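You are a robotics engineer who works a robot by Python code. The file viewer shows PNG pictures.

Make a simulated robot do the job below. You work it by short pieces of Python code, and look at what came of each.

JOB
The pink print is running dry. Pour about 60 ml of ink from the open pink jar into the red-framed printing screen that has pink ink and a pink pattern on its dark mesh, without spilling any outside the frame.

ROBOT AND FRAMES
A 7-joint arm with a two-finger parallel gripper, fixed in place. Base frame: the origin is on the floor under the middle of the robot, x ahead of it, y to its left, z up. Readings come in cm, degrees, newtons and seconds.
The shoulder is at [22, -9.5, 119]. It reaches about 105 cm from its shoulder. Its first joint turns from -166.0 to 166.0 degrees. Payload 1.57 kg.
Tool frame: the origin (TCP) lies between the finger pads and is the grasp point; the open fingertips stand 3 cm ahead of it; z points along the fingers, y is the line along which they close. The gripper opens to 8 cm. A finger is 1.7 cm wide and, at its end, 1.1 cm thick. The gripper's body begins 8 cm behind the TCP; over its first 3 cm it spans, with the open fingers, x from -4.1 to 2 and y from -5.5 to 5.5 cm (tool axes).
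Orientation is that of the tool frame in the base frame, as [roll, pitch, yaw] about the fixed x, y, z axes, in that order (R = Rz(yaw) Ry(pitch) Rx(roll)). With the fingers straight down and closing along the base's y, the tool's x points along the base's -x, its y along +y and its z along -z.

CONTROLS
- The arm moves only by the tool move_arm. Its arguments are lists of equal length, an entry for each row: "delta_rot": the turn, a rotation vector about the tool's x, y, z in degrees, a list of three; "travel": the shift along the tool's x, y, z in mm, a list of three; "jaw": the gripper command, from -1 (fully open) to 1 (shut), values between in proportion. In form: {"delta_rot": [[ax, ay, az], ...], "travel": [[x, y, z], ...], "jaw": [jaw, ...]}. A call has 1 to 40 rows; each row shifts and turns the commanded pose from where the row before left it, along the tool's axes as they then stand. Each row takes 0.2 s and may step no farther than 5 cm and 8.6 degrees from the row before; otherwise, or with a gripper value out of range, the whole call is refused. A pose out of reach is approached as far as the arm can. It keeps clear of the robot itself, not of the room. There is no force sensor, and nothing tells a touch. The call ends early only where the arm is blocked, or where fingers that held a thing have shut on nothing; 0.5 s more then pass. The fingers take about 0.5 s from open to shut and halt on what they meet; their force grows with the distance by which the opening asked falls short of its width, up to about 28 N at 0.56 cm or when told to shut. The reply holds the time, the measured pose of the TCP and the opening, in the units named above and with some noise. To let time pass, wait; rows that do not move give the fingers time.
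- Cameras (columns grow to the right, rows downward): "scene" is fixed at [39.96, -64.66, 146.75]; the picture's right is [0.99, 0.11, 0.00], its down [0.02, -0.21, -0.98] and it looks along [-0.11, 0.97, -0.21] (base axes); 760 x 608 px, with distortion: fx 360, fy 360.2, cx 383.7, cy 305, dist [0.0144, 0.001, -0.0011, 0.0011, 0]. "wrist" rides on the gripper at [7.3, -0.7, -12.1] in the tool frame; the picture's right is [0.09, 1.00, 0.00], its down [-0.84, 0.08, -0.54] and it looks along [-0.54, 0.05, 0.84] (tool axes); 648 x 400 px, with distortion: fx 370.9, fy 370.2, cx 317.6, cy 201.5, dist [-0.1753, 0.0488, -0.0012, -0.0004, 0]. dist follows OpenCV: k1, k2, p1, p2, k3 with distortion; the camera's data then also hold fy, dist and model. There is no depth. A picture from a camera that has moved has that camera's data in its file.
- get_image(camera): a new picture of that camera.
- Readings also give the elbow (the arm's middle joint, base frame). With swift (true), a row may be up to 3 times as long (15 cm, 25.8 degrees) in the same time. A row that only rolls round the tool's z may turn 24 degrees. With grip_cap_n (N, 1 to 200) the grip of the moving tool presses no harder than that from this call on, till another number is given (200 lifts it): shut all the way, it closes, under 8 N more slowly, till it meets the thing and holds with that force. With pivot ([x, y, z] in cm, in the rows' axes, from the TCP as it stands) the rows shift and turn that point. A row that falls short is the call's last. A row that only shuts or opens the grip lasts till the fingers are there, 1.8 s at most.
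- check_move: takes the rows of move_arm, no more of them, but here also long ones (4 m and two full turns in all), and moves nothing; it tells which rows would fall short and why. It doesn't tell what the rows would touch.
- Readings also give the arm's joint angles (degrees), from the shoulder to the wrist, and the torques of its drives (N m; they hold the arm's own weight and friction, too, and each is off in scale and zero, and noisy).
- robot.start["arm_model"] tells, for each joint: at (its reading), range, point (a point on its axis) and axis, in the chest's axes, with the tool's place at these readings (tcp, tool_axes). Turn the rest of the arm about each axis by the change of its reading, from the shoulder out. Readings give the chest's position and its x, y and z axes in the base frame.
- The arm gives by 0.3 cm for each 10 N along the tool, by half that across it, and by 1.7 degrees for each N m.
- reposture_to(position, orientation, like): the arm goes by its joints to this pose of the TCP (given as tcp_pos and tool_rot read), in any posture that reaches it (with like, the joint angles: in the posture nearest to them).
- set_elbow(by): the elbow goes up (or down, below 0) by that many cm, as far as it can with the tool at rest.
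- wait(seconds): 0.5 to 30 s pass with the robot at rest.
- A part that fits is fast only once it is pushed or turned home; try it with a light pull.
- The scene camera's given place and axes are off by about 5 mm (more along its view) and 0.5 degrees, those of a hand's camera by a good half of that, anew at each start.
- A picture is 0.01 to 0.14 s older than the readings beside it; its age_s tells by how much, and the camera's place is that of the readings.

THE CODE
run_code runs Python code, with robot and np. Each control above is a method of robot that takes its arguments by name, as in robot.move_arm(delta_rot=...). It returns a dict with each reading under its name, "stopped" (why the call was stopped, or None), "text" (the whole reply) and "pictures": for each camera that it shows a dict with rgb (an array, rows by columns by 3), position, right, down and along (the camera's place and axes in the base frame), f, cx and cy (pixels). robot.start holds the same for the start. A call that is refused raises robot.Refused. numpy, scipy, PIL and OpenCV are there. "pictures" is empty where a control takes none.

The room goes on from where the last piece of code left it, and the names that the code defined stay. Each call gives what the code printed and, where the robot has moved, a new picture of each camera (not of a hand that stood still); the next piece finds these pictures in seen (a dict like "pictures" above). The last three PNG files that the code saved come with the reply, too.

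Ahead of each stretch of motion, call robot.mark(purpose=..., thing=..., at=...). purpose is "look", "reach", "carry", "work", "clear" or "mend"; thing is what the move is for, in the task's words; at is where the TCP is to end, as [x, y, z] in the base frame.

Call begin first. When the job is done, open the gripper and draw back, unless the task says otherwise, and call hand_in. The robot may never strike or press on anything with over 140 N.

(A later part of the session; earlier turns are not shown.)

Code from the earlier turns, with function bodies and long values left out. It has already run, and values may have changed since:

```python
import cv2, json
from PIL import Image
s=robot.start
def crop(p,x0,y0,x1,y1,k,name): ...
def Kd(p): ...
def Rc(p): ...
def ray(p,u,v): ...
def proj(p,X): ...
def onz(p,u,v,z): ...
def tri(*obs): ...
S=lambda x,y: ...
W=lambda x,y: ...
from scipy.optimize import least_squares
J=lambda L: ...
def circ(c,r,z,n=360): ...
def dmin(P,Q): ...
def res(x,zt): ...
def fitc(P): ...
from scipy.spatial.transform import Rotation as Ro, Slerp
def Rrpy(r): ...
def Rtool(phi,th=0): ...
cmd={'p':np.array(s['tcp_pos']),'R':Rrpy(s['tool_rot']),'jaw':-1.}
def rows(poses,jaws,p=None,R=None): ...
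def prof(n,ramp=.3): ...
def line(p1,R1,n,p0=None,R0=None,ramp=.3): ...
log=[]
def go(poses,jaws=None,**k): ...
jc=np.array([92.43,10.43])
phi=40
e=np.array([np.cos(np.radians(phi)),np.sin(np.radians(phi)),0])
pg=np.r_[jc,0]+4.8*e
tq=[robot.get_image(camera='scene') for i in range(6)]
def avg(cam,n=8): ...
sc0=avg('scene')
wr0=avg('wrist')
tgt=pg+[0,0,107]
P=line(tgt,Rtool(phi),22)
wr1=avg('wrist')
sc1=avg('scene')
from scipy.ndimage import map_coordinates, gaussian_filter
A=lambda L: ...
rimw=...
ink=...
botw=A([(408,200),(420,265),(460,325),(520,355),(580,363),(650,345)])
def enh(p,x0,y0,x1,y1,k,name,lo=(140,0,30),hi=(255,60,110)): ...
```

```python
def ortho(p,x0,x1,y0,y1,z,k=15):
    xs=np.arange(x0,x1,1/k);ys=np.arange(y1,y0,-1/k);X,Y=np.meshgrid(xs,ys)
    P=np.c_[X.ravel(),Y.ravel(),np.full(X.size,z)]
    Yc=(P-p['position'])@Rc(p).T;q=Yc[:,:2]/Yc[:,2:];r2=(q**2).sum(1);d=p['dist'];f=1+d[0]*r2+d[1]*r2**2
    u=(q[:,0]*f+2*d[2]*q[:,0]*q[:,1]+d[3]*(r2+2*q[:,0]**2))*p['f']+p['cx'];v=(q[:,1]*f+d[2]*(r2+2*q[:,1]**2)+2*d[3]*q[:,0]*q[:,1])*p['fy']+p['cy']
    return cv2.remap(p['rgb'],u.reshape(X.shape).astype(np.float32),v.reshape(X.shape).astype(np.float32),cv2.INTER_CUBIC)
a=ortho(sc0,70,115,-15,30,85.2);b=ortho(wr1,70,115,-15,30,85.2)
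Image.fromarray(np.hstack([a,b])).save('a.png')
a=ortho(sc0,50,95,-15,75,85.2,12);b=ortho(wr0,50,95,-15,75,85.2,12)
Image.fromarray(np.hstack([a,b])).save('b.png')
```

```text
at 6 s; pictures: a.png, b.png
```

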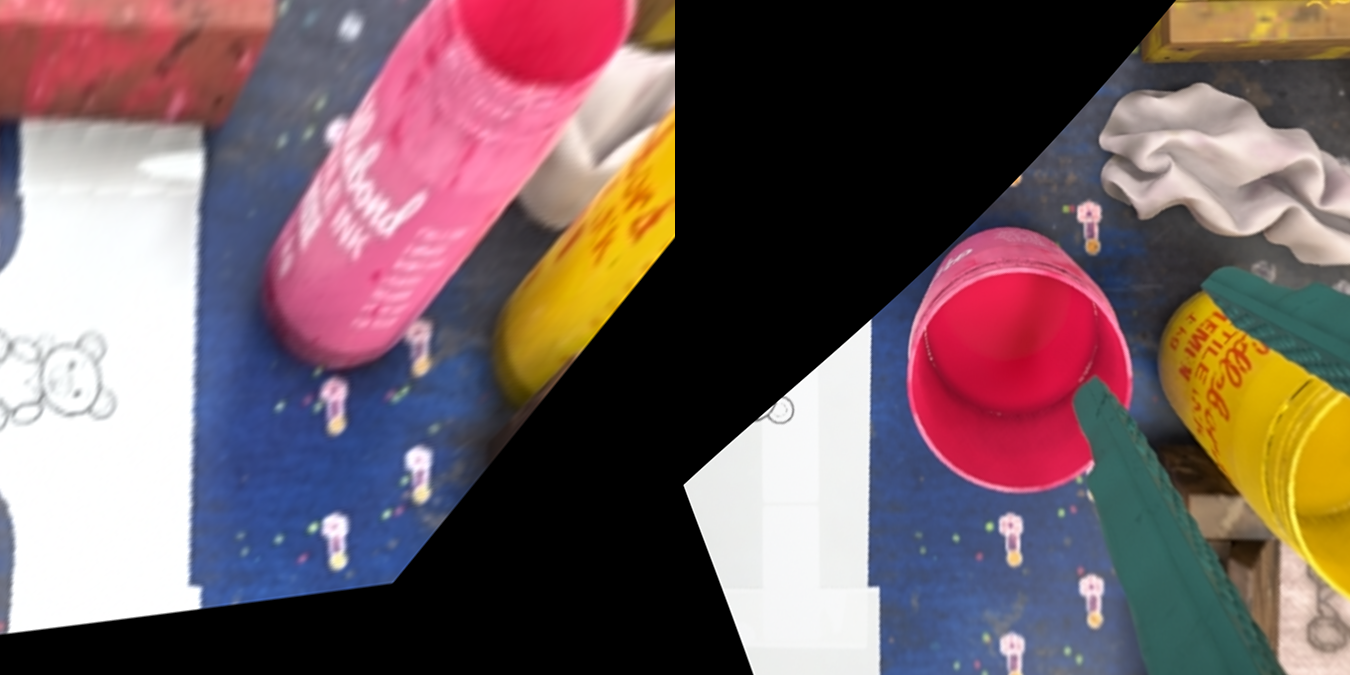

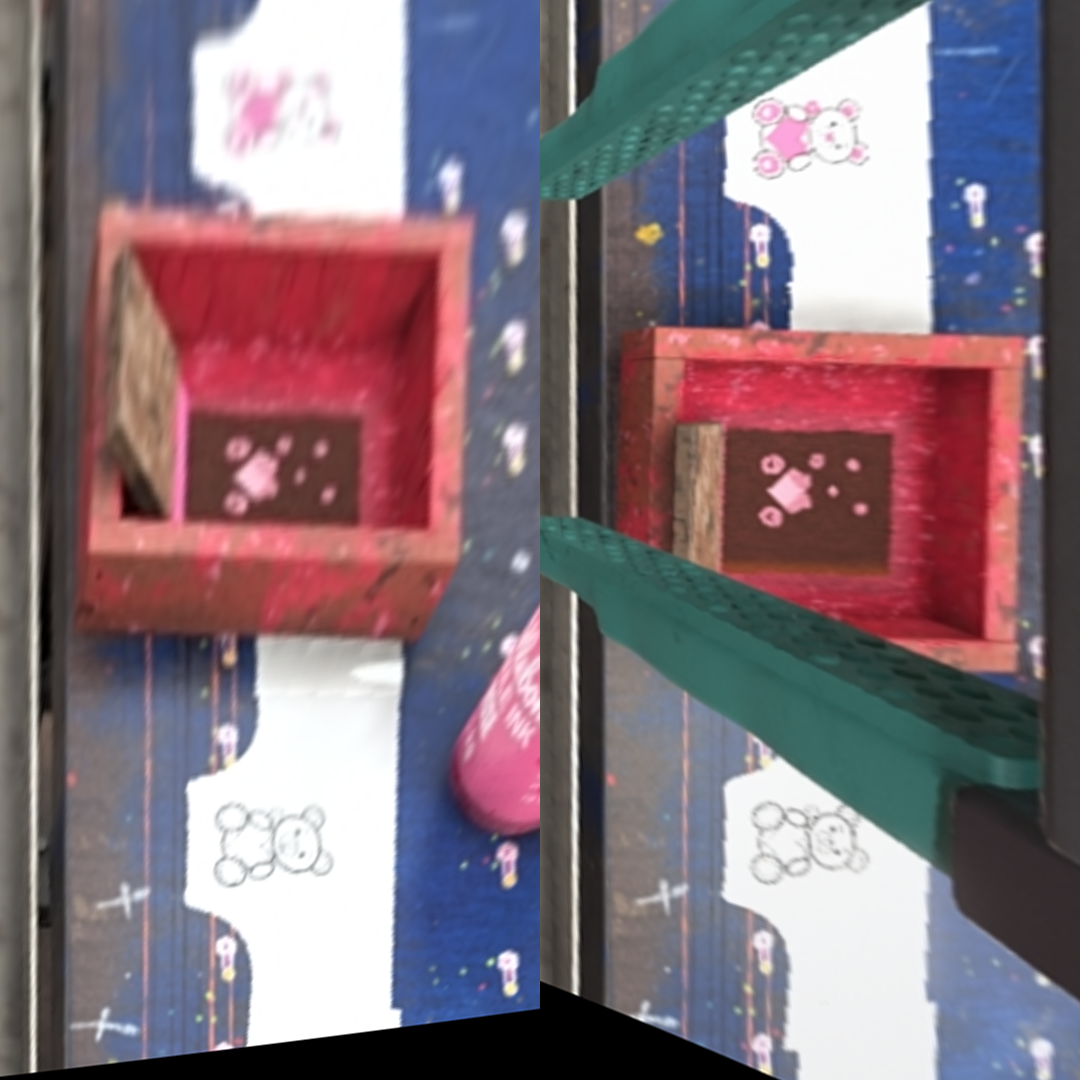

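```python
def match(pa,pb,X,z=85.2,h=2.2,srch=3,k=15):
    a=ortho(pa,X[0]-h,X[0]+h,X[1]-h,X[1]+h,z,k);b=ortho(pb,X[0]-h-srch,X[0]+h+srch,X[1]-h-srch,X[1]+h+srch,z,k)
    m=cv2.matchTemplate(b,a,cv2.TM_CCOEFF_NORMED);_,mx,_,l=cv2.minMaxLoc(m)
    Xb=[X[0]+l[0]/k-srch,X[1]-(l[1]/k-srch),z];return proj(pa,[*X,z])[0],proj(pb,Xb)[0],mx,np.array(Xb[:2])-X
M=[]
for X in [(92.4,-6),(83.2,-9.2)]:
    m=match(wr1,sc0,X,h=1.9 if X[0]>90 else 1,srch=1);print(X,m[2:]);M.append((1,m[0],m[1]))
for X in [(77.1,2.6),(88.7,-5.8),(86.3,-6.2),(96.1,-4.1)]:
    m=match(wr1,sc0,X,h=.9,srch=.8);print(X,m[2:]);M.append((1,m[0],m[1]))
for X,h in [((70.2,63.5),3),((86.3,58),2),((55.9,10),1),((60.5,.2),2),((69,7),1.8),((69,2.5),1.8),((74.5,3.6),2),((68.7,-4.3),2),((65.5,-.4),1.5)]:
    m=match(wr0,sc0,X,h=h,srch=3 if X[1]>40 else 1);print(X,m[2:]);M.append((0,m[0],m[1]))
def adj(p,d):
    q=dict(p);R=Rc(p);q['position']=p['position']+R.T@d[:3];R2=Ro.from_rotvec(d[3:6],degrees=True).as_matrix()@R
    q['right'],q['down'],q['along']=R2;return q
def edge_pts(p,C,ch,sign,w=4,sig=0):
    # C closed curve in px; search along outward normal for strongest gradient of channel function
    img=ch(p['fl']);img=gaussian_filter(img,sig) if sig else img
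    T=np.gradient(C,axis=0);N=np.c_[T[:,1],-T[:,0]];N/=np.linalg.norm(N,axis=1)[:,None]
    if np.mean(np.sum(N*(C-C.mean(0)),1))<0:N=-N
    t=np.arange(-w,w+.01,.1);out=[];st=[]
    for c,n in zip(C,N):
        Q=c+t[:,None]*n;v=map_coordinates(img,[Q[:,1],Q[:,0]],order=3,mode='nearest');g=sign*np.gradient(v,t);i=np.argmax(g);out.append(Q[i]);st.append(g[i])
    return np.array(out),np.array(st)
C=proj(wr1,circ([92.14,9.77],4.56,98,90))
E1,st=edge_pts(wr1,C,lambda f:f[...,1],1,3)
def notfinger(p,E,m=4):
    f=p['fl'];mask=cv2.dilate(((f[...,1]>f[...,0]+15)&(f[...,1]>f[...,2]-5)).astype(np.uint8),np.ones((2*m+1,2*m+1),np.uint8))
    return mask[np.clip(E[:,1].round().astype(int),0,399),np.clip(E[:,0].round().astype(int),0,647)]==0
E1=E1[notfinger(wr1,E1)]
Q=np.array([onz(wr1,u,v,98) for u,v in E1]);c,r_,sd=fitc(Q);print(c,r_,sd);print(np.linalg.norm(Q[:,:2]-c,axis=1)-r_)
```

```text
(92.4, -6) (0.9618471264839172, array([-0.07, -0.13]))
(83.2, -9.2) (0.9863768815994263, array([-0.27,  0.07]))
(77.1, 2.6) (0.8181005120277405, array([ 0.73, -0.8 ]))
(88.7, -5.8) (0.9210752248764038, array([-0.13, -0.07]))
(86.3, -6.2) (0.9123855829238892, array([-0.2 , -0.07]))
(96.1, -4.1) (0.8941413164138794, array([ 0.  , -0.07]))
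(70.2, 63.5) (0.746682345867157, array([0.87, 2.13]))
(86.3, 58) (0.9426066279411316, array([1.27, 1.67]))
(55.9, 10) (0.9821332693099976, array([0.07, 0.  ]))
(60.5, 0.2) (0.9868607521057129, array([ 0.07, -0.33]))
(69, 7) (0.9074114561080933, array([ 0.33, -0.13]))
(69, 2.5) (0.8887110352516174, array([ 0.27, -0.2 ]))
(74.5, 3.6) (0.7828919291496277, array([ 0.4 , -0.27]))
(68.7, -4.3) (0.9728895425796509, array([ 0.2 , -0.47]))
(65.5, -0.4) (0.9922446608543396, array([ 0.13, -0.4 ]))
[92.11  9.87] 4.480252059036141 0.009180753802129939
[ 0.01  0.   -0.   -0.   -0.   -0.01  0.   -0.01  0.01  0.01 -0.01  0.01
 -0.   -0.   -0.01 -0.   -0.01 -0.01 -0.01  0.   -0.01  0.   -0.   -0.
  0.   -0.    0.02  0.    0.01 -0.01 -0.   -0.   -0.01  0.    0.01  0.
  0.   -0.02  0.    0.   -0.    0.   -0.01 -0.    0.    0.    0.01  0.
  0.01 -0.01  0.01 -0.02  0.01 -0.    0.02  0.   -0.    0.02 -0.01  0.01
 -0.01 -0.01 -0.   -0.   -0.01 -0.   -0.01  0.01 -0.02 -0.    0.01  0.01
  0.01  0.01 -0.   -0.01 -0.02  0.01  0.03  0.01]
at 6 s; pictures: none, as the robot has not moved
```

```python
# scene inner rim (far part: strong edge red->bright/other)
C=proj(sc0,circ([92.43,10.43],4.6,98,70));Es,st=edge_pts(sc0,C,lambda f:f[...,1],1,2)
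Q=np.array([onz(sc0,u,v,98) for u,v in Es]);print(fitc(Q))
Mm=[m for i,m in enumerate(M) if i!=2]
def resb(x):
    ds,dw=x[:6],x[6:12];zt,cx,cy,zr,ri=x[12:17];a=adj(sc0,ds);W_=[adj(wr0,dw),adj(wr1,dw)];o=[]
    for i,uw,us in Mm: o+=list((proj(a,onz(W_[i],*uw,zt))[0]-us)/.5)
    for u,v in E1[::3]: o.append((np.linalg.norm(onz(W_[1],u,v,zr)[:2]-[cx,cy])-ri)/.02)
    for u,v in Es[::3]: o.append((np.linalg.norm(onz(a,u,v,zr)[:2]-[cx,cy])-ri)/.15)
    o+=list(ds/[.4,.4,.6,.4,.4,.4])+list(dw/[.2,.2,.3,.25,.25,.25]);return o
f=least_squares(resb,np.r_[np.zeros(12),85.2,92.1,9.9,98,4.5]);print(f.x,np.std(f.fun),np.sqrt(np.diag(np.linalg.inv(f.jac.T@f.jac))))
ds,dw=f.x[:6],f.x[6:12];zt,cx,cy,zr,ri=f.x[12:17]
# profile view: for each (r,z) sample at silhouette azimuth
def profile(p,c,side,k=60):
    v=np.array(c)-p['position'][:2];D=np.linalg.norm(v);a0=np.arctan2(v[1],v[0]);a=a0+side*(np.pi/2+np.arcsin(5/D))
    rs=np.arange(3.5,6.5,1/k);zs=np.arange(99.5,84,-1/k);Rr,Z=np.meshgrid(rs,zs)
    P=np.c_[c[0]+Rr.ravel()*np.cos(a),c[1]+Rr.ravel()*np.sin(a),Z.ravel()];U=proj(p,P).astype(np.float32)
    im=cv2.remap(p['rgb'],U[:,0].reshape(Rr.shape),U[:,1].reshape(Rr.shape),cv2.INTER_CUBIC)
    for r in (4.5,5,5.5): im[::6,int((r-3.5)*k)]=(0,255,0)
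    for z in range(85,100): im[int((99.5-z)*k),::6]=(0,255,0);cv2.putText(im,str(z),(150,int((99.5-z)*k)),0,.45,(255,255,255))
    return im
Image.fromarray(np.hstack([profile(p,[cx,cy],sd) for p in (adj(sc0,ds),adj(wr1,dw)) for sd in (1,-1)])).save('a.png')
```

```text
(array([92.38, 10.24]), np.float64(4.536381144931139), np.float64(0.07363833816808228))
[ 0.12 -0.05  0.54  0.5   0.08  0.17 -0.06 -0.07 -0.11  0.18  0.29 -0.13
 85.15 91.95  9.75 97.96  4.51] 0.5710107358908935 [0.3  0.31 0.2  0.12 0.17 0.15 0.19 0.18 0.26 0.11 0.12 0.13 0.29 0.18
 0.18 0.27 0.03]
at 6 s; pictures: a.png
```

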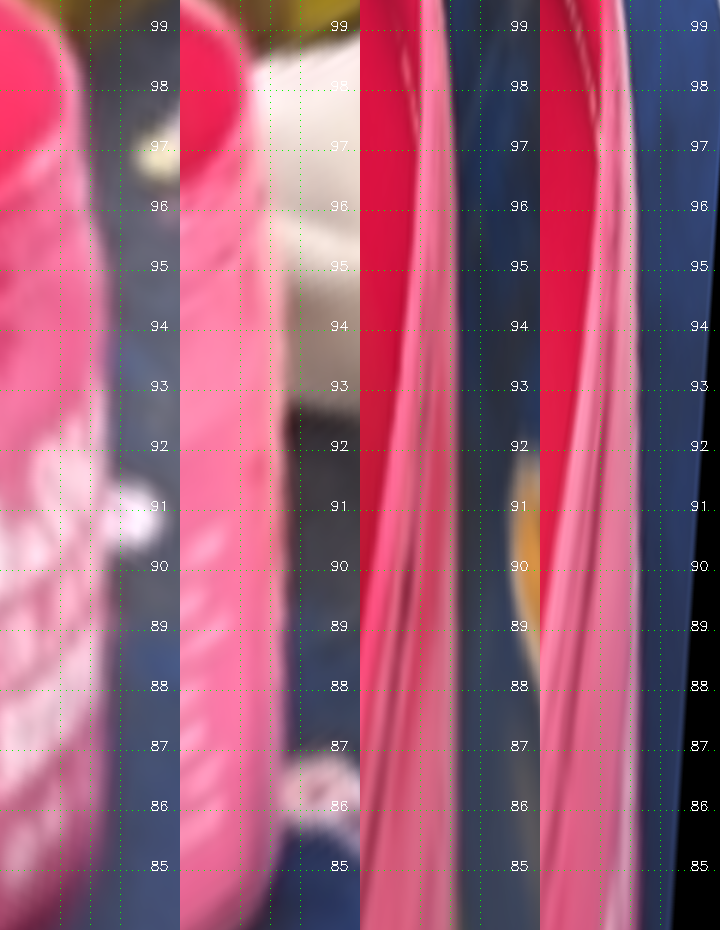

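```python
jc=np.array([92.0,9.75]);pg=np.r_[jc,96.8]+4.85*e
robot.mark(purpose='reach',thing='open pink jar',at=pg.tolist())
r=go(line(pg,Rtool(phi),7),[0,0,0,-0.0,.1,.2,.3])
wr2=avg('wrist');sc2=avg('scene')
enh(wr2,60,40,420,340,3.6,'a.png');crop(wr2,60,40,420,340,3.6,'b.png');crop(sc2,600,400,740,545,7,'c.png')
```

```text
time_s: 7.3
tcp_pos: [95.53, 12.83, 96.85]
tool_rot: [-179.8, -0.1, 130.0]
opening: 2.79
joint angles: [-22.2, 64.8, -12.3, 53.8, -8.1, 73.6, 40.6]
joint torques: [-0.86, -34.08, -0.62, -8.35, 0.17, -0.08, 0.09]
elbow: [60.37, 5.32, 133.84]
joints allow a turn about the tool's z of: [160.0, -230.0]
chest position: [22.16, -0.07, 118.97]
chest axes: [[1.0, 0.0, -0.0012], [0.0, 1.0, 0.0], [0.0012, 0.0, 1.0]]
err [-0.19 -0.04  0.05] [ 0.2  0.1 -0. ]
at 7 s; pictures: scene, wrist, a.png, b.png, c.png
```

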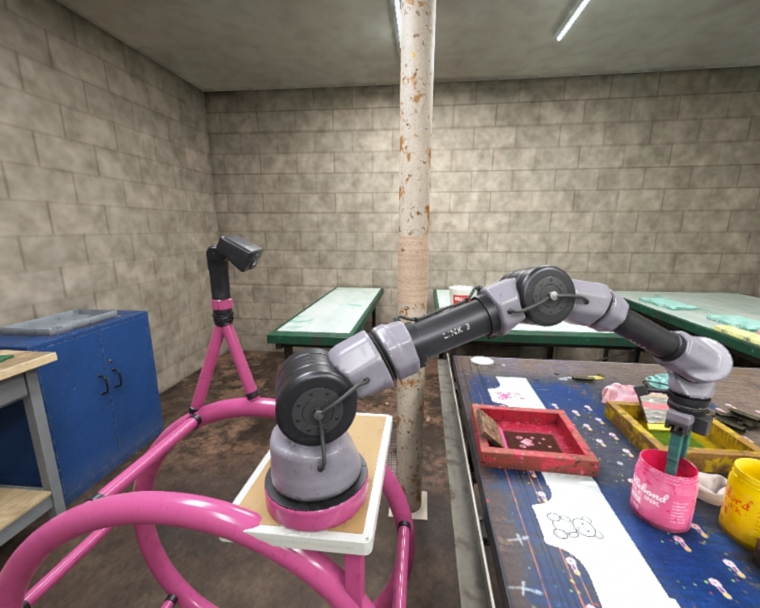

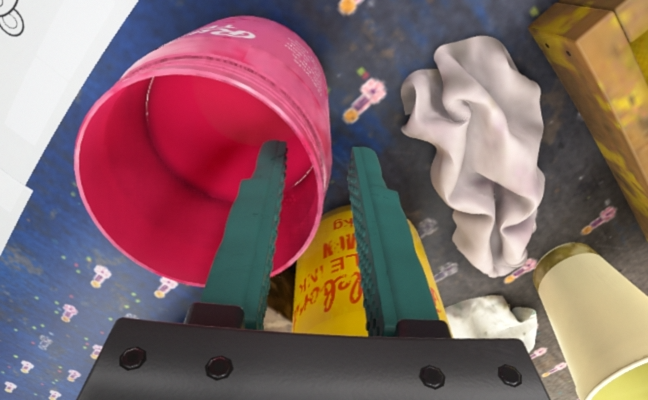

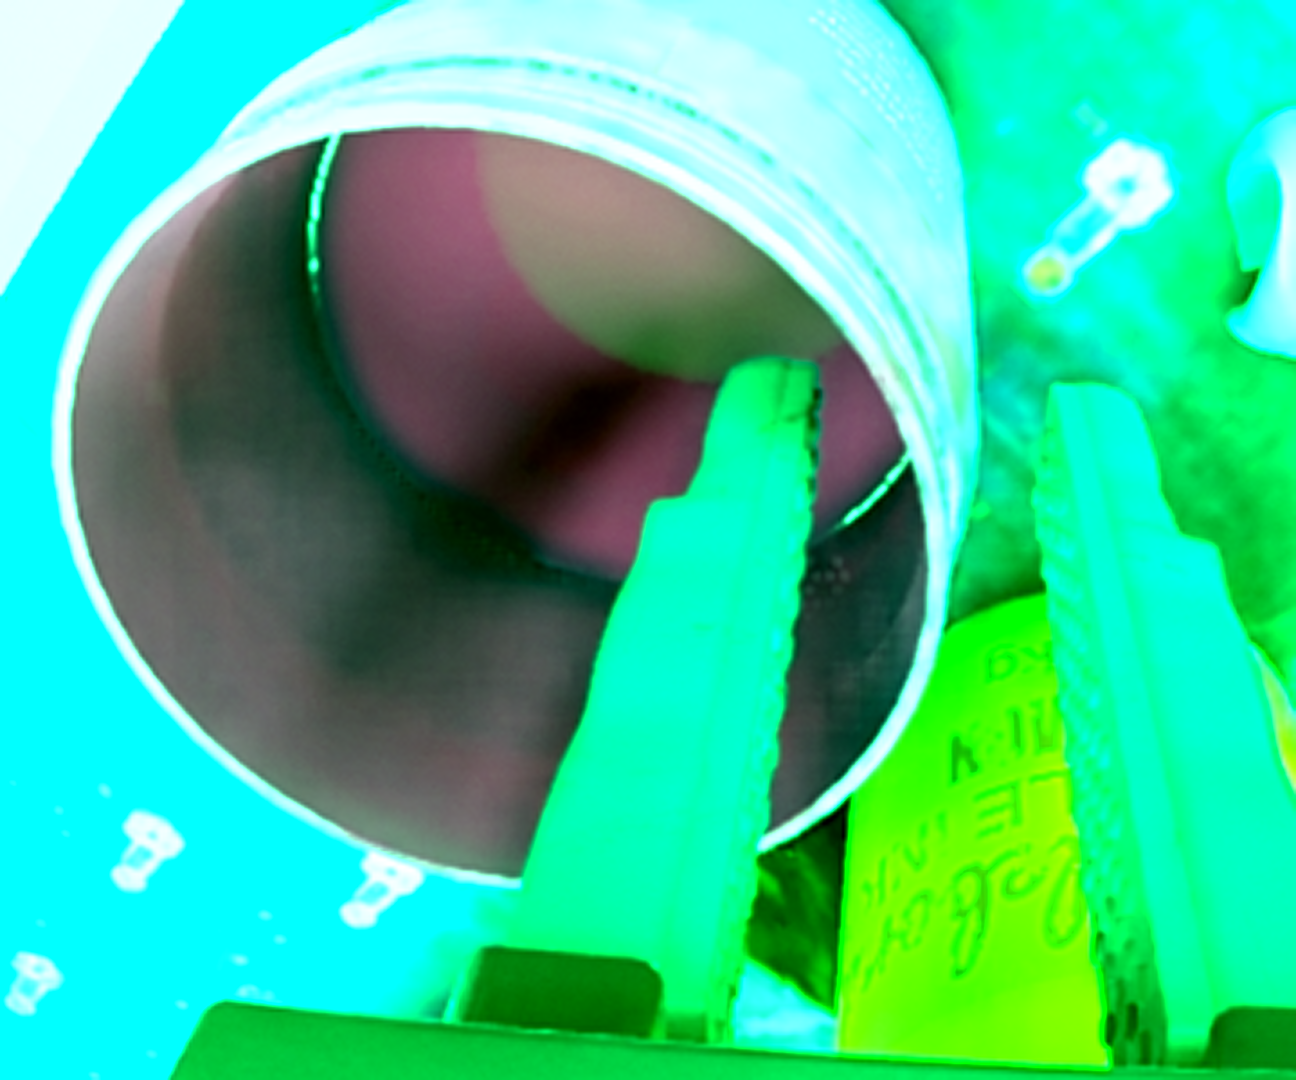

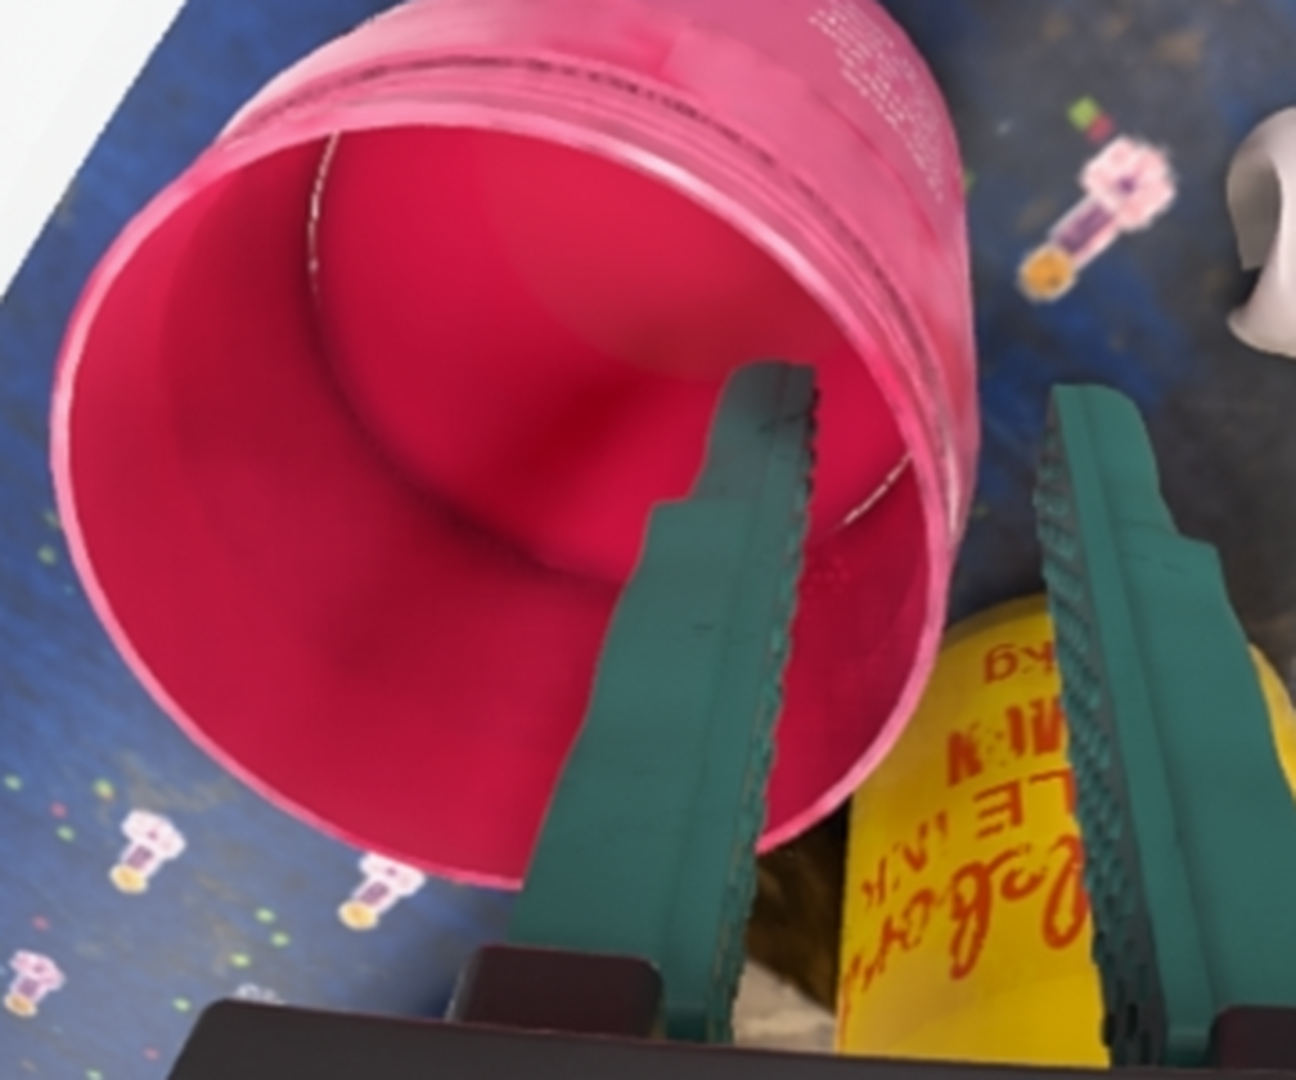

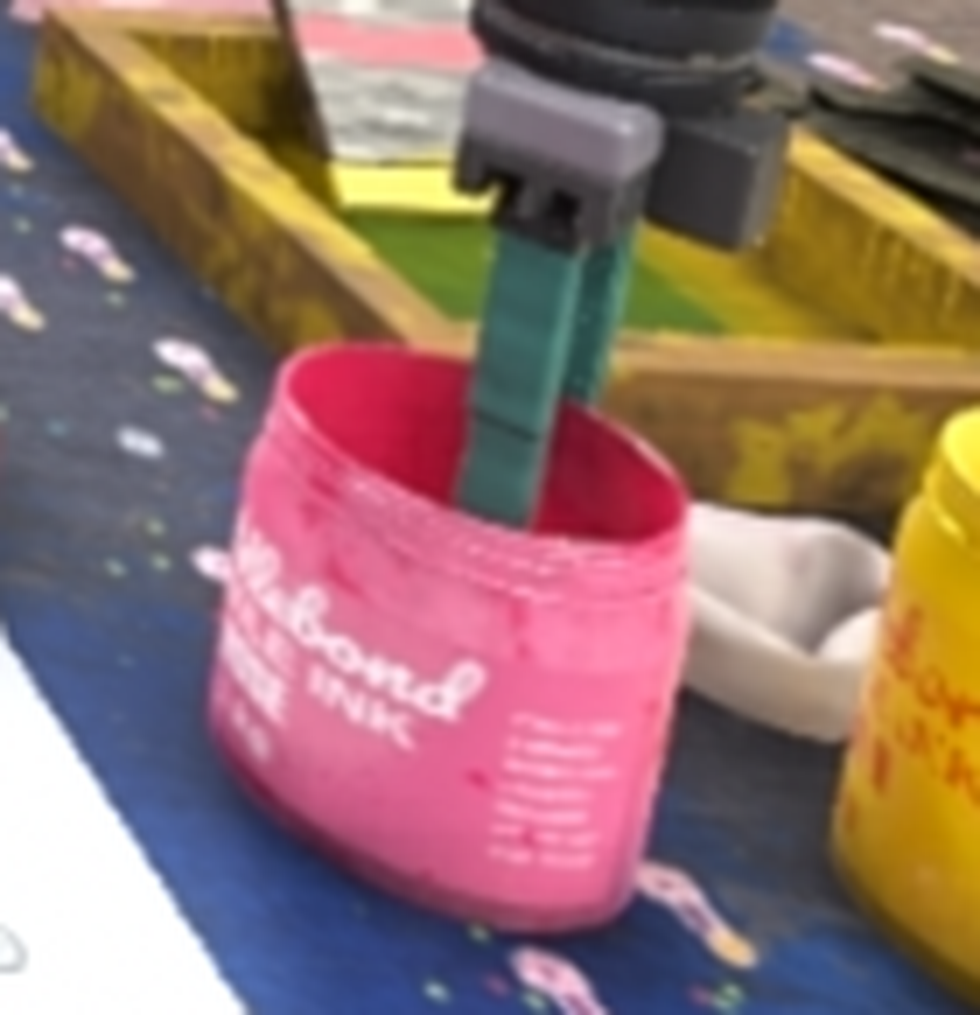

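```python
w1,w2=adj(wr1,dw),adj(wr2,dw)
C=proj(w2,circ([cx,cy],4.51,zr,120));E2,st=edge_pts(w2,C,lambda f:f[...,1],1,4)
E2=E2[notfinger(w2,E2,6)]
Q=np.array([onz(w2,u,v,zr) for u,v in E2]);c,r_,sd=fitc(Q);d=np.linalg.norm(Q[:,:2]-c,axis=1)-r_;E2=E2[abs(d)<2.5*sd]
for z in (97.4,97.6,97.8,98,98.2):
    print(z,[np.r_[fitc(np.array([onz(w,u,v,z) for u,v in E]))].round(3).tolist() for w,E in ((w1,E1),(w2,E2))])
B=lambda L:np.array([(60+x/3.6-.5,40+y/3.6-.5) for x,y in L]);A6=lambda L:np.array([(145+x/6-.5,y/6-.5) for x,y in L])
gl2=B([(335,138),(322,175),(315,215),(313,265),(316,290),(848,521),(875,497),(905,463)])
gl1=A6([(333,228),(312,265),(296,300),(286,325),(281,355),(348,662),(371,688),(716,817),(770,803),(850,771),(948,675),(966,650)])
bo2=B([(475,140),(487,210),(520,275),(570,328),(630,363),(700,380),(830,355)]);bo1=A6([(458,200),(434,290),(440,400),(490,510),(570,582),(660,618),(740,626),(850,600),(940,540)])
nk2=B([(235,180),(190,235),(163,310),(160,390),(180,480),(220,565),(915,590),(880,680)])
for nm,pr,zs in (('glint',(gl1,gl2),(90,90.5,91,91.5)),('bot',(bo1,bo2),(85,85.5,86))):
  for z in zs: print(nm,z,[np.r_[fitc(np.array([onz(w,u,v,z) for u,v in E]))].round(3).tolist() for w,E in zip((w1,w2),pr)])
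for z in (95,95.5,96,96.5): print('neck',z,fitc(np.array([onz(w2,u,v,z) for u,v in nk2])))
for X in [(92.4,-6),(97.6,15),(97.7,-10),(77,2.6)]:
    m=match(w1,w2,X,h=1.5 if X[0]>80 else .8,srch=1);print(X,m[2:],tri((w1,*m[0]),(w2,*m[1])))
```

```text
97.4 [[91.988, 9.524, 4.631, 0.009], [92.024, 9.468, 4.7, 0.077]]
97.6 [[91.975, 9.606, 4.588, 0.009], [91.992, 9.618, 4.619, 0.075]]
97.8 [[91.962, 9.688, 4.546, 0.009], [91.96, 9.768, 4.538, 0.074]]
98 [[91.95, 9.77, 4.504, 0.009], [91.928, 9.918, 4.457, 0.073]]
98.2 [[91.937, 9.852, 4.461, 0.009], [91.896, 10.068, 4.376, 0.071]]
glint 90 [[92.021, 9.423, 4.931, 0.017], [92.043, 9.655, 4.962, 0.005]]
glint 90.5 [[91.996, 9.578, 4.847, 0.017], [91.994, 9.879, 4.831, 0.004]]
glint 91 [[91.972, 9.733, 4.763, 0.016], [91.945, 10.103, 4.701, 0.004]]
glint 91.5 [[91.947, 9.888, 4.678, 0.016], [91.896, 10.327, 4.57, 0.004]]
bot 85 [[91.872, 10.181, 4.378, 0.034], [91.834, 10.567, 4.297, 0.004]]
bot 85.5 [[91.853, 10.303, 4.314, 0.034], [91.8, 10.725, 4.207, 0.004]]
bot 86 [[91.834, 10.424, 4.25, 0.033], [91.765, 10.883, 4.118, 0.004]]
neck 95 (array([92.18,  9.48]), np.float64(4.878790158941516), np.float64(0.07623317961178964))
neck 95.5 (array([92.11,  9.79]), np.float64(4.704704150739982), np.float64(0.07351301139410216))
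neck 96 (array([92.04, 10.1 ]), np.float64(4.5306181425382), np.float64(0.0707928431764005))
neck 96.5 (array([91.96, 10.41]), np.float64(4.356532134337602), np.float64(0.06807267495870796))
(92.4, -6) (0.26209786534309387, array([-0.13, -0.73])) (array([92.18, -4.45, 87.37]), [np.float64(0.10485163571044798), np.float64(0.10485163571042952)])
(97.6, 15) (0.989174485206604, array([0.  , 0.13])) (array([97.67, 15.04, 84.93]), [np.float64(0.06478168408258796), np.float64(0.06478168408258236)])
(97.7, -10) (0.8957996368408203, array([0.  , 0.13])) (array([ 97.79, -10.29,  84.85]), [np.float64(0.019961371625138183), np.float64(0.01996137162514804)])
(77, 2.6) (0.6574520468711853, array([-0.2 ,  0.93])) (array([75.95,  1.99, 83.22]), [np.float64(0.41125404430991575), np.float64(0.41125404430992946)])
at 7 s; pictures: none, as the robot has not moved
```

```python
def rays(p,E):
    K,d=Kd(p);q=cv2.undistortPointsIter(np.array(E,float)[:,None],K,d,None,None,(3,100,1e-9))[:,0]
    r=np.c_[q,np.ones(len(q))]@Rc(p);return r/np.linalg.norm(r,axis=1)[:,None]
def onpl(p,E,c,n):
    r=rays(p,E);o=p['position'];return o+r*(((c-o)@n)/(r@n))[:,None]
def basis(n,ref=None):
    ref=e if ref is None else ref
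    b=np.cross([0,0,1],ref);a=np.cross(b,n);a/=np.linalg.norm(a);return a,np.cross(n,a)
def circ3(c,n,r,N=160):
    a,b=basis(n);t=np.linspace(0,2*np.pi,N);return c+r*(np.cos(t)[:,None]*a+np.sin(t)[:,None]*b)
def fitrim(p,c,n,r,ws=(10,5,2.5,1.5),fixn=False):
    c=np.array(c,float);n=np.array(n,float)
    for w in ws:
        C=proj(p,circ3(c,n,r));E,st=edge_pts(p,C,lambda f:np.minimum(f[...,1],100) if w>2 else f[...,1],1,w);E=E[notfinger(p,E,4)&(st>8)];a,b=basis(n)
        def rs(x):
            m=n+x[3]*a+x[4]*b;m/=np.linalg.norm(m);return np.linalg.norm(onpl(p,E,x[:3],m)-x[:3],axis=1)-r
        f=least_squares(rs,np.r_[c,0,0],loss='cauchy',f_scale=.01*w);c=f.x[:3];n=n+f.x[3]*a+f.x[4]*b;n/=np.linalg.norm(n)
    return c,n,np.median(abs(f.fun)),E[abs(f.fun)<.03]
np.set_printoptions(precision=3,suppress=True)
for r0 in (4.5,4.55,4.6):
  for w in (w1,w2):
    c,n,m,E=fitrim(w,[cx,cy,97.8],[0,0,1],r0,ws=(4,2.5,1.5));print(r0,c,np.degrees(n[:2]),m,len(E))
im=np.array(Image.fromarray(w2['rgb']).resize((648*2,800),Image.LANCZOS))
for u,v in E: cv2.circle(im,(int(u*2+1),int(v*2+1)),1,(0,255,0),-1)
Image.fromarray(im).save('a.png')
Image.fromarray(np.hstack([profile(p,c[:2],sd) for p in (w1,w2) for sd in (1,-1)])).save('b.png')
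Rm=Rrpy(r['tool_rot']);print('jar in tool',Rm.T@(c-r['tcp_pos']))
```

```text
4.5 [91.945  9.776 98.006] [-0.186  0.092] 0.005650660970268451 141
4.5 [91.987  9.891 97.757] [0.101 0.223] 0.0038754062463026706 131
4.55 [91.961  9.68  97.77 ] [-0.175  0.099] 0.005324545201174757 141
4.55 [92.007  9.799 97.631] [0.101 0.233] 0.0040859112111824025 132
4.6 [91.976  9.582 97.534] [-0.173  0.09 ] 0.005570788435417917 141
4.6 [92.028  9.707 97.506] [0.101 0.228] 0.003891162512015711 131
jar in tool [-0.14  -4.693 -0.64 ]
at 7 s; pictures: a.png, b.png
```

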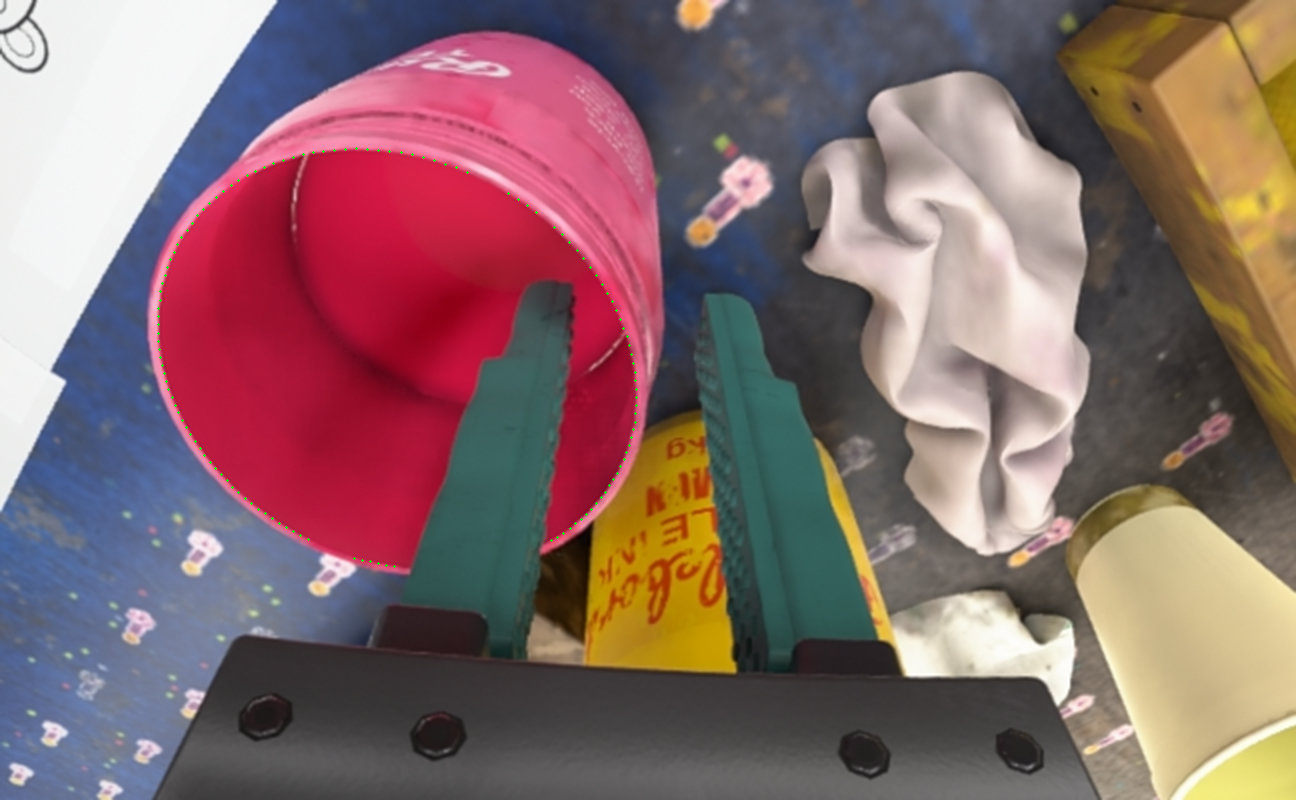

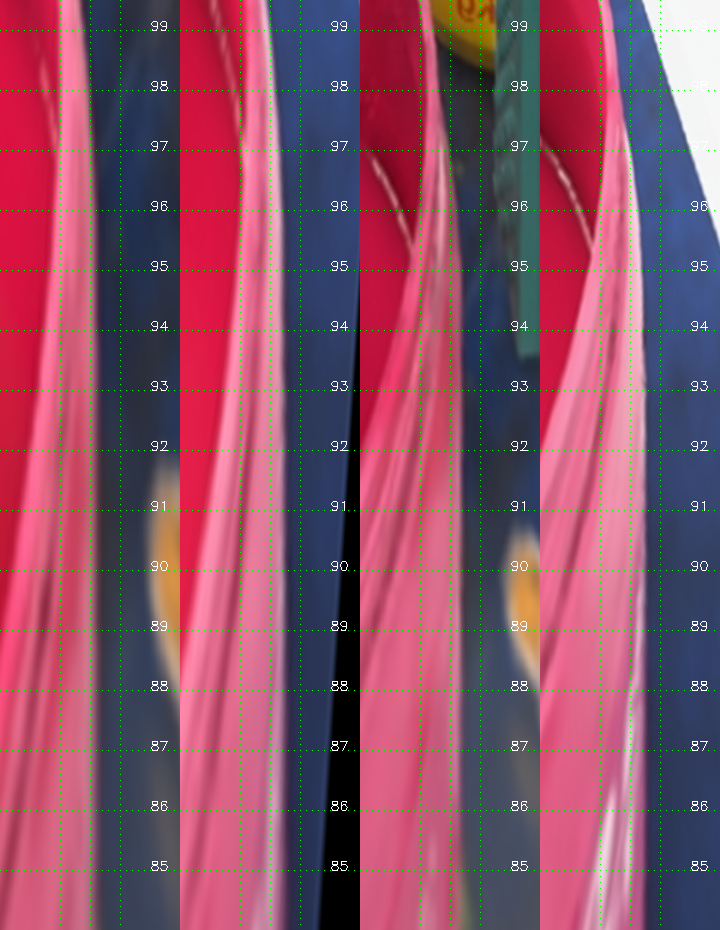

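```python
RI=4.59
c0,n0,_,_=fitrim(w2,[cx,cy,97.6],[0,0,1],RI,ws=(4,2.5,1.5));print(c0,n0)
pg=pg+0.15*e+[0,0,-.4]
robot.mark(purpose='reach',thing='open pink jar',at=pg.tolist())
r=go([(pg,Rtool(phi))]*4,[.5,.7,1,1]);r_grip=r
wr3=avg('wrist');sc3=avg('scene');w3=adj(wr3,dw)
c,n,m,E=fitrim(w3,c0,n0,RI,ws=(14,8,4,2.5,1.5));print(c,np.degrees(n[:2]),m,len(E))
crop(sc3,600,400,740,545,7,'c.png')
```

```text
[92.023  9.725 97.532] [0.002 0.004 1.   ]
time_s: 8.4
tcp_pos: [95.65, 12.94, 96.39]
tool_rot: [179.6, -0.1, 129.9]
opening: 0.85
joint angles: [-22.0, 65.0, -12.0, 54.0, -7.5, 72.5, 40.8]
joint torques: [-1.03, -33.18, -1.1, -7.35, -0.11, 0.28, 0.08]
elbow: [60.58, 4.99, 133.68]
joints allow a turn about the tool's z of: [160.0, -230.0]
chest position: [22.16, -0.07, 118.97]
chest axes: [[1.0, 0.0, -0.0011], [0.0, 1.0, 0.0], [0.0011, 0.0, 1.0]]
err [-0.18  -0.024 -0.01 ] [-0.4  0.1  0.1]
[92.149  9.63  97.506] [0.148 0.238] 0.0036567124497230985 126
at 8 s; pictures: scene, wrist, c.png
```

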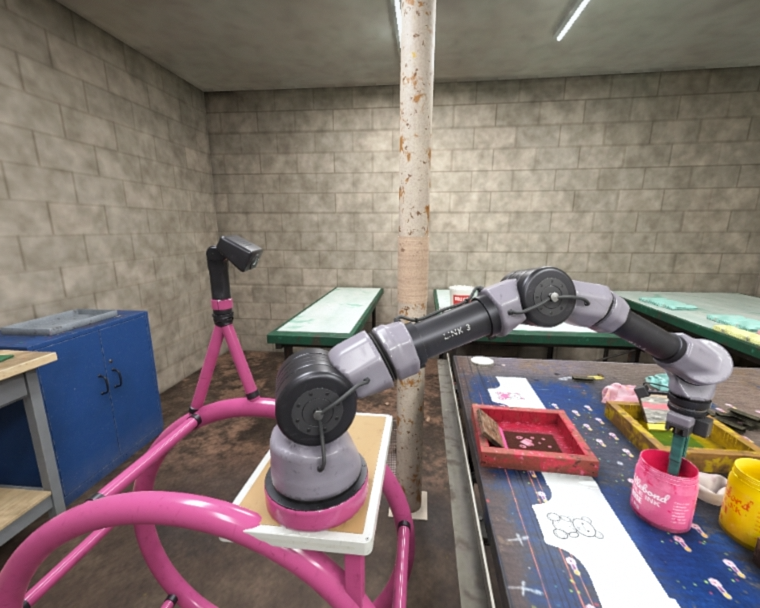

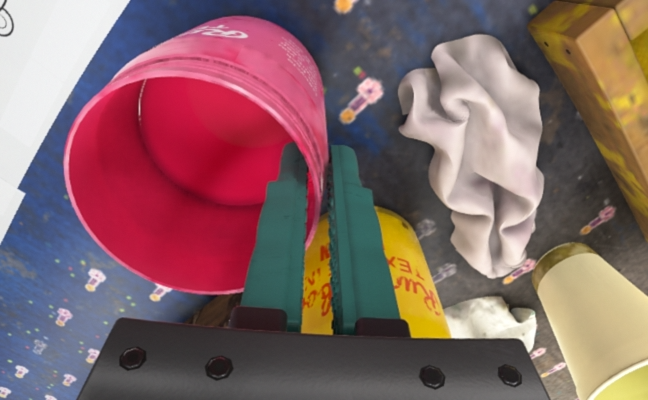

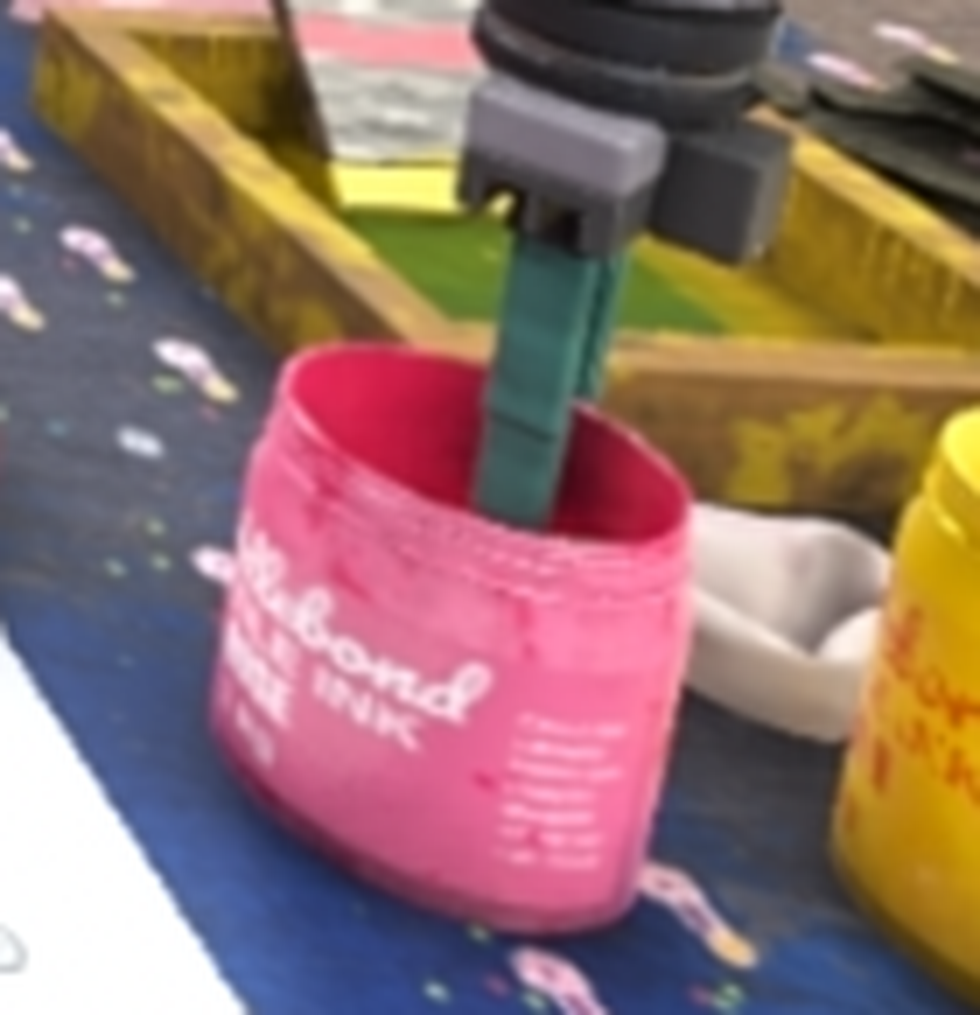

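```python
tgt=pg+[-1.0,1.0,8]
robot.mark(purpose='carry',thing='open pink jar',at=tgt.tolist())
P=[(pg+np.array([-u**3,u**3,8*u]),Rtool(phi)) for u in prof(7,.45)]
r=go(P);r_lift=r
wr4=avg('wrist');sc4=avg('scene');w4=adj(wr4,dw)
c,n,m,E=fitrim(w4,c+[-1,1,8],n,RI,ws=(14,8,4,2.5,1.5));print(c,np.degrees(n[:2]),m,len(E))
Rm=Rrpy(r['tool_rot']);print('jar in tool',Rm.T@(c-r['tcp_pos']),Rm.T@n)
crop(sc4,600,380,740,545,6,'c.png')
def mkjar(prof_,h=.05):
    d=np.arange(h/2,prof_[-1][0],h);return d,np.interp(d,*np.array(prof_).T),h
def vol(J_,th,lev):
    # liquid below height lev (relative to rim centre), jar tilted th
    d,rr,h=J_;t=np.radians(max(th,1e-3));s0=np.clip((-d*np.cos(t)-lev)/np.sin(t)/rr,-1,1)
    return np.sum(rr**2*(np.arccos(s0)-s0*np.sqrt(1-s0**2)))*h
def cap(J_,th,head=0): return vol(J_,th,-J_[1][0]*np.sin(np.radians(th))+head)
from scipy.optimize import brentq
Js=dict(neck=mkjar([(0,4.59),(1.7,4.59),(2.8,5.02),(11.7,5.02),(12.3,4.4)]),cyl=mkjar([(0,5.0),(12.3,5.0)]))
for k,J_ in Js.items():
    V0=vol(J_,0,-7.5);print(k,V0,[round(brentq(lambda t:cap(J_,t)-V0+dv,20,89),2) for dv in (0,20,40,50,60,70,80)])
```

```text
time_s: 10.2
tcp_pos: [94.68, 14.12, 104.37]
tool_rot: [-179.9, 0.0, 130.0]
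opening: 0.82
joint angles: [-23.7, 59.0, -13.2, 54.5, -10.6, 80.0, 39.3]
joint torques: [-0.98, -36.74, -2.0, -10.16, 0.1, 0.0, 0.13]
elbow: [58.21, 5.23, 138.33]
joints allow a turn about the tool's z of: [190.0, -230.0]
chest position: [22.18, -0.06, 118.96]
chest axes: [[1.0, 0.0, -0.0013], [0.0, 1.0, -0.0001], [0.0013, 0.0001, 1.0]]
err [-0.15   0.156 -0.03 ] [0.1 0.  0. ]
[ 91.165  10.788 105.684] [1.692 1.774] 0.003862364881975555 134
jar in tool [-0.293 -4.837 -1.305] [ 0.005  0.041 -0.999]
neck 374.3874497789517 [59.26, 60.48, 61.72, 62.35, 62.98, 63.62, 64.27]
cyl 376.9911184307752 [56.92, 58.09, 59.27, 59.88, 60.48, 61.1, 61.72]
at 10 s; pictures: scene, wrist, c.png
```

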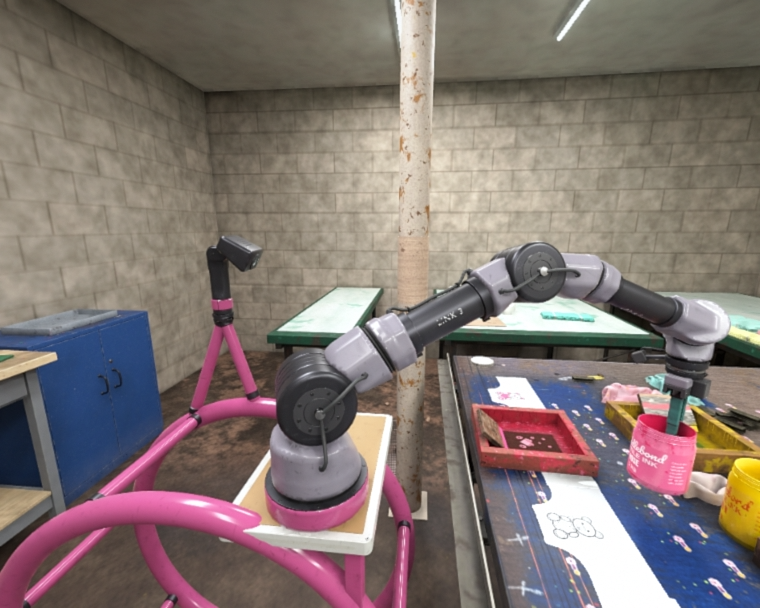

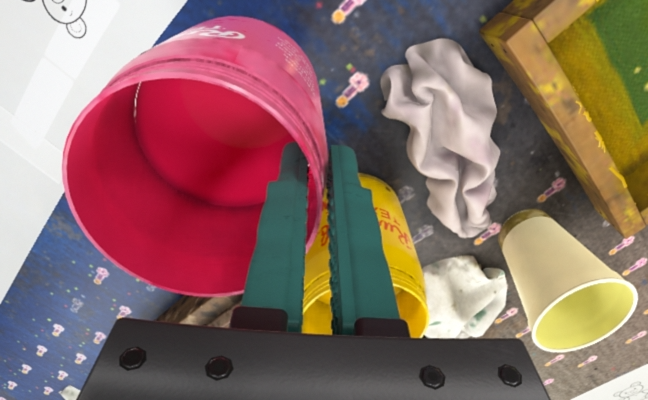

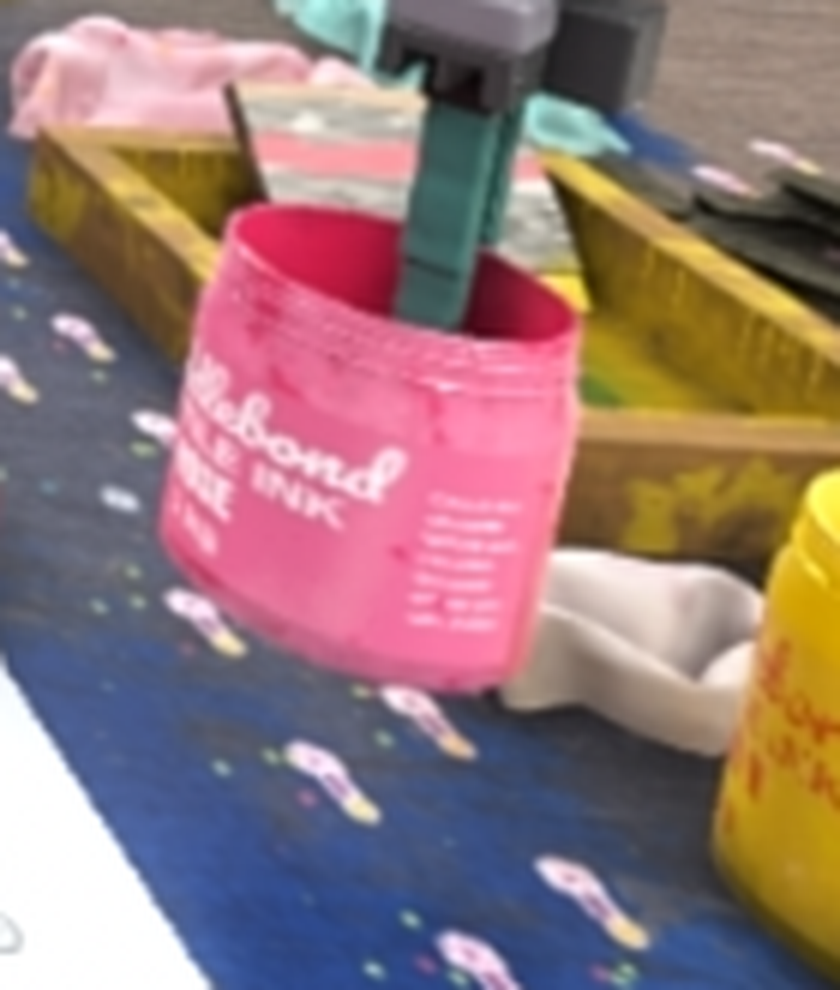

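```python
s0=adj(sc0,ds);w0=adj(wr0,dw)
print([onz(s0,460+q[0]/8-.5,390+q[1]/8-.5,89.6) for q in [(170,148),(785,190),(1000,517),(237,450)]])
ct=Rm.T@(c-r['tcp_pos']);nt=Rm.T@n
def jarpts(ct,nt):
    a=np.cross(nt,[1,0,0]);a/=np.linalg.norm(a);a=a if a[1]<0 else -a;b=np.cross(nt,a);t=np.linspace(0,2*np.pi,36)[:,None]
    return ct+4.7*a, ct-12.6*nt+5.2*(np.cos(t)*a+np.sin(t)*b)
lipt,bott=jarpts(ct,nt)
R1=Rtool(phi,50);lip=np.array([71.5,33.3,100.8]);tgt=lip-R1@lipt
P=line(tgt,R1,22,ramp=.4)
b2=Ro.from_rotvec([8,0,0],degrees=True).apply(bott)
print(np.array([[(p+bott@R.T)[:,2].min(),(p+b2@R.T)[:,2].min()] for p,R in P]).T,tgt)
print(robot.check_move(**rows(P,[1]*len(P)))['text'])
```

```text
[array([59.411, 44.503, 89.6  ]), array([82.642, 44.008, 89.6  ]), array([82.06 , 23.337, 89.6  ]), array([58.533, 24.042, 89.6  ])]
[[92.917 92.962 93.    92.793 92.541 92.274 92.011 91.769 91.562 91.398
  91.278 91.204 91.176 91.194 91.257 91.357 91.483 91.618 91.747 91.852
  91.921 91.945]
 [93.046 93.068 93.11  93.177 93.276 93.412 93.242 92.906 92.596 92.327
  92.098 91.913 91.771 91.674 91.623 91.616 91.643 91.693 91.751 91.805
  91.842 91.855]] [ 76.884  38.2   107.14 ]
every row is in reach
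at 10 s; pictures: scene, wrist
```

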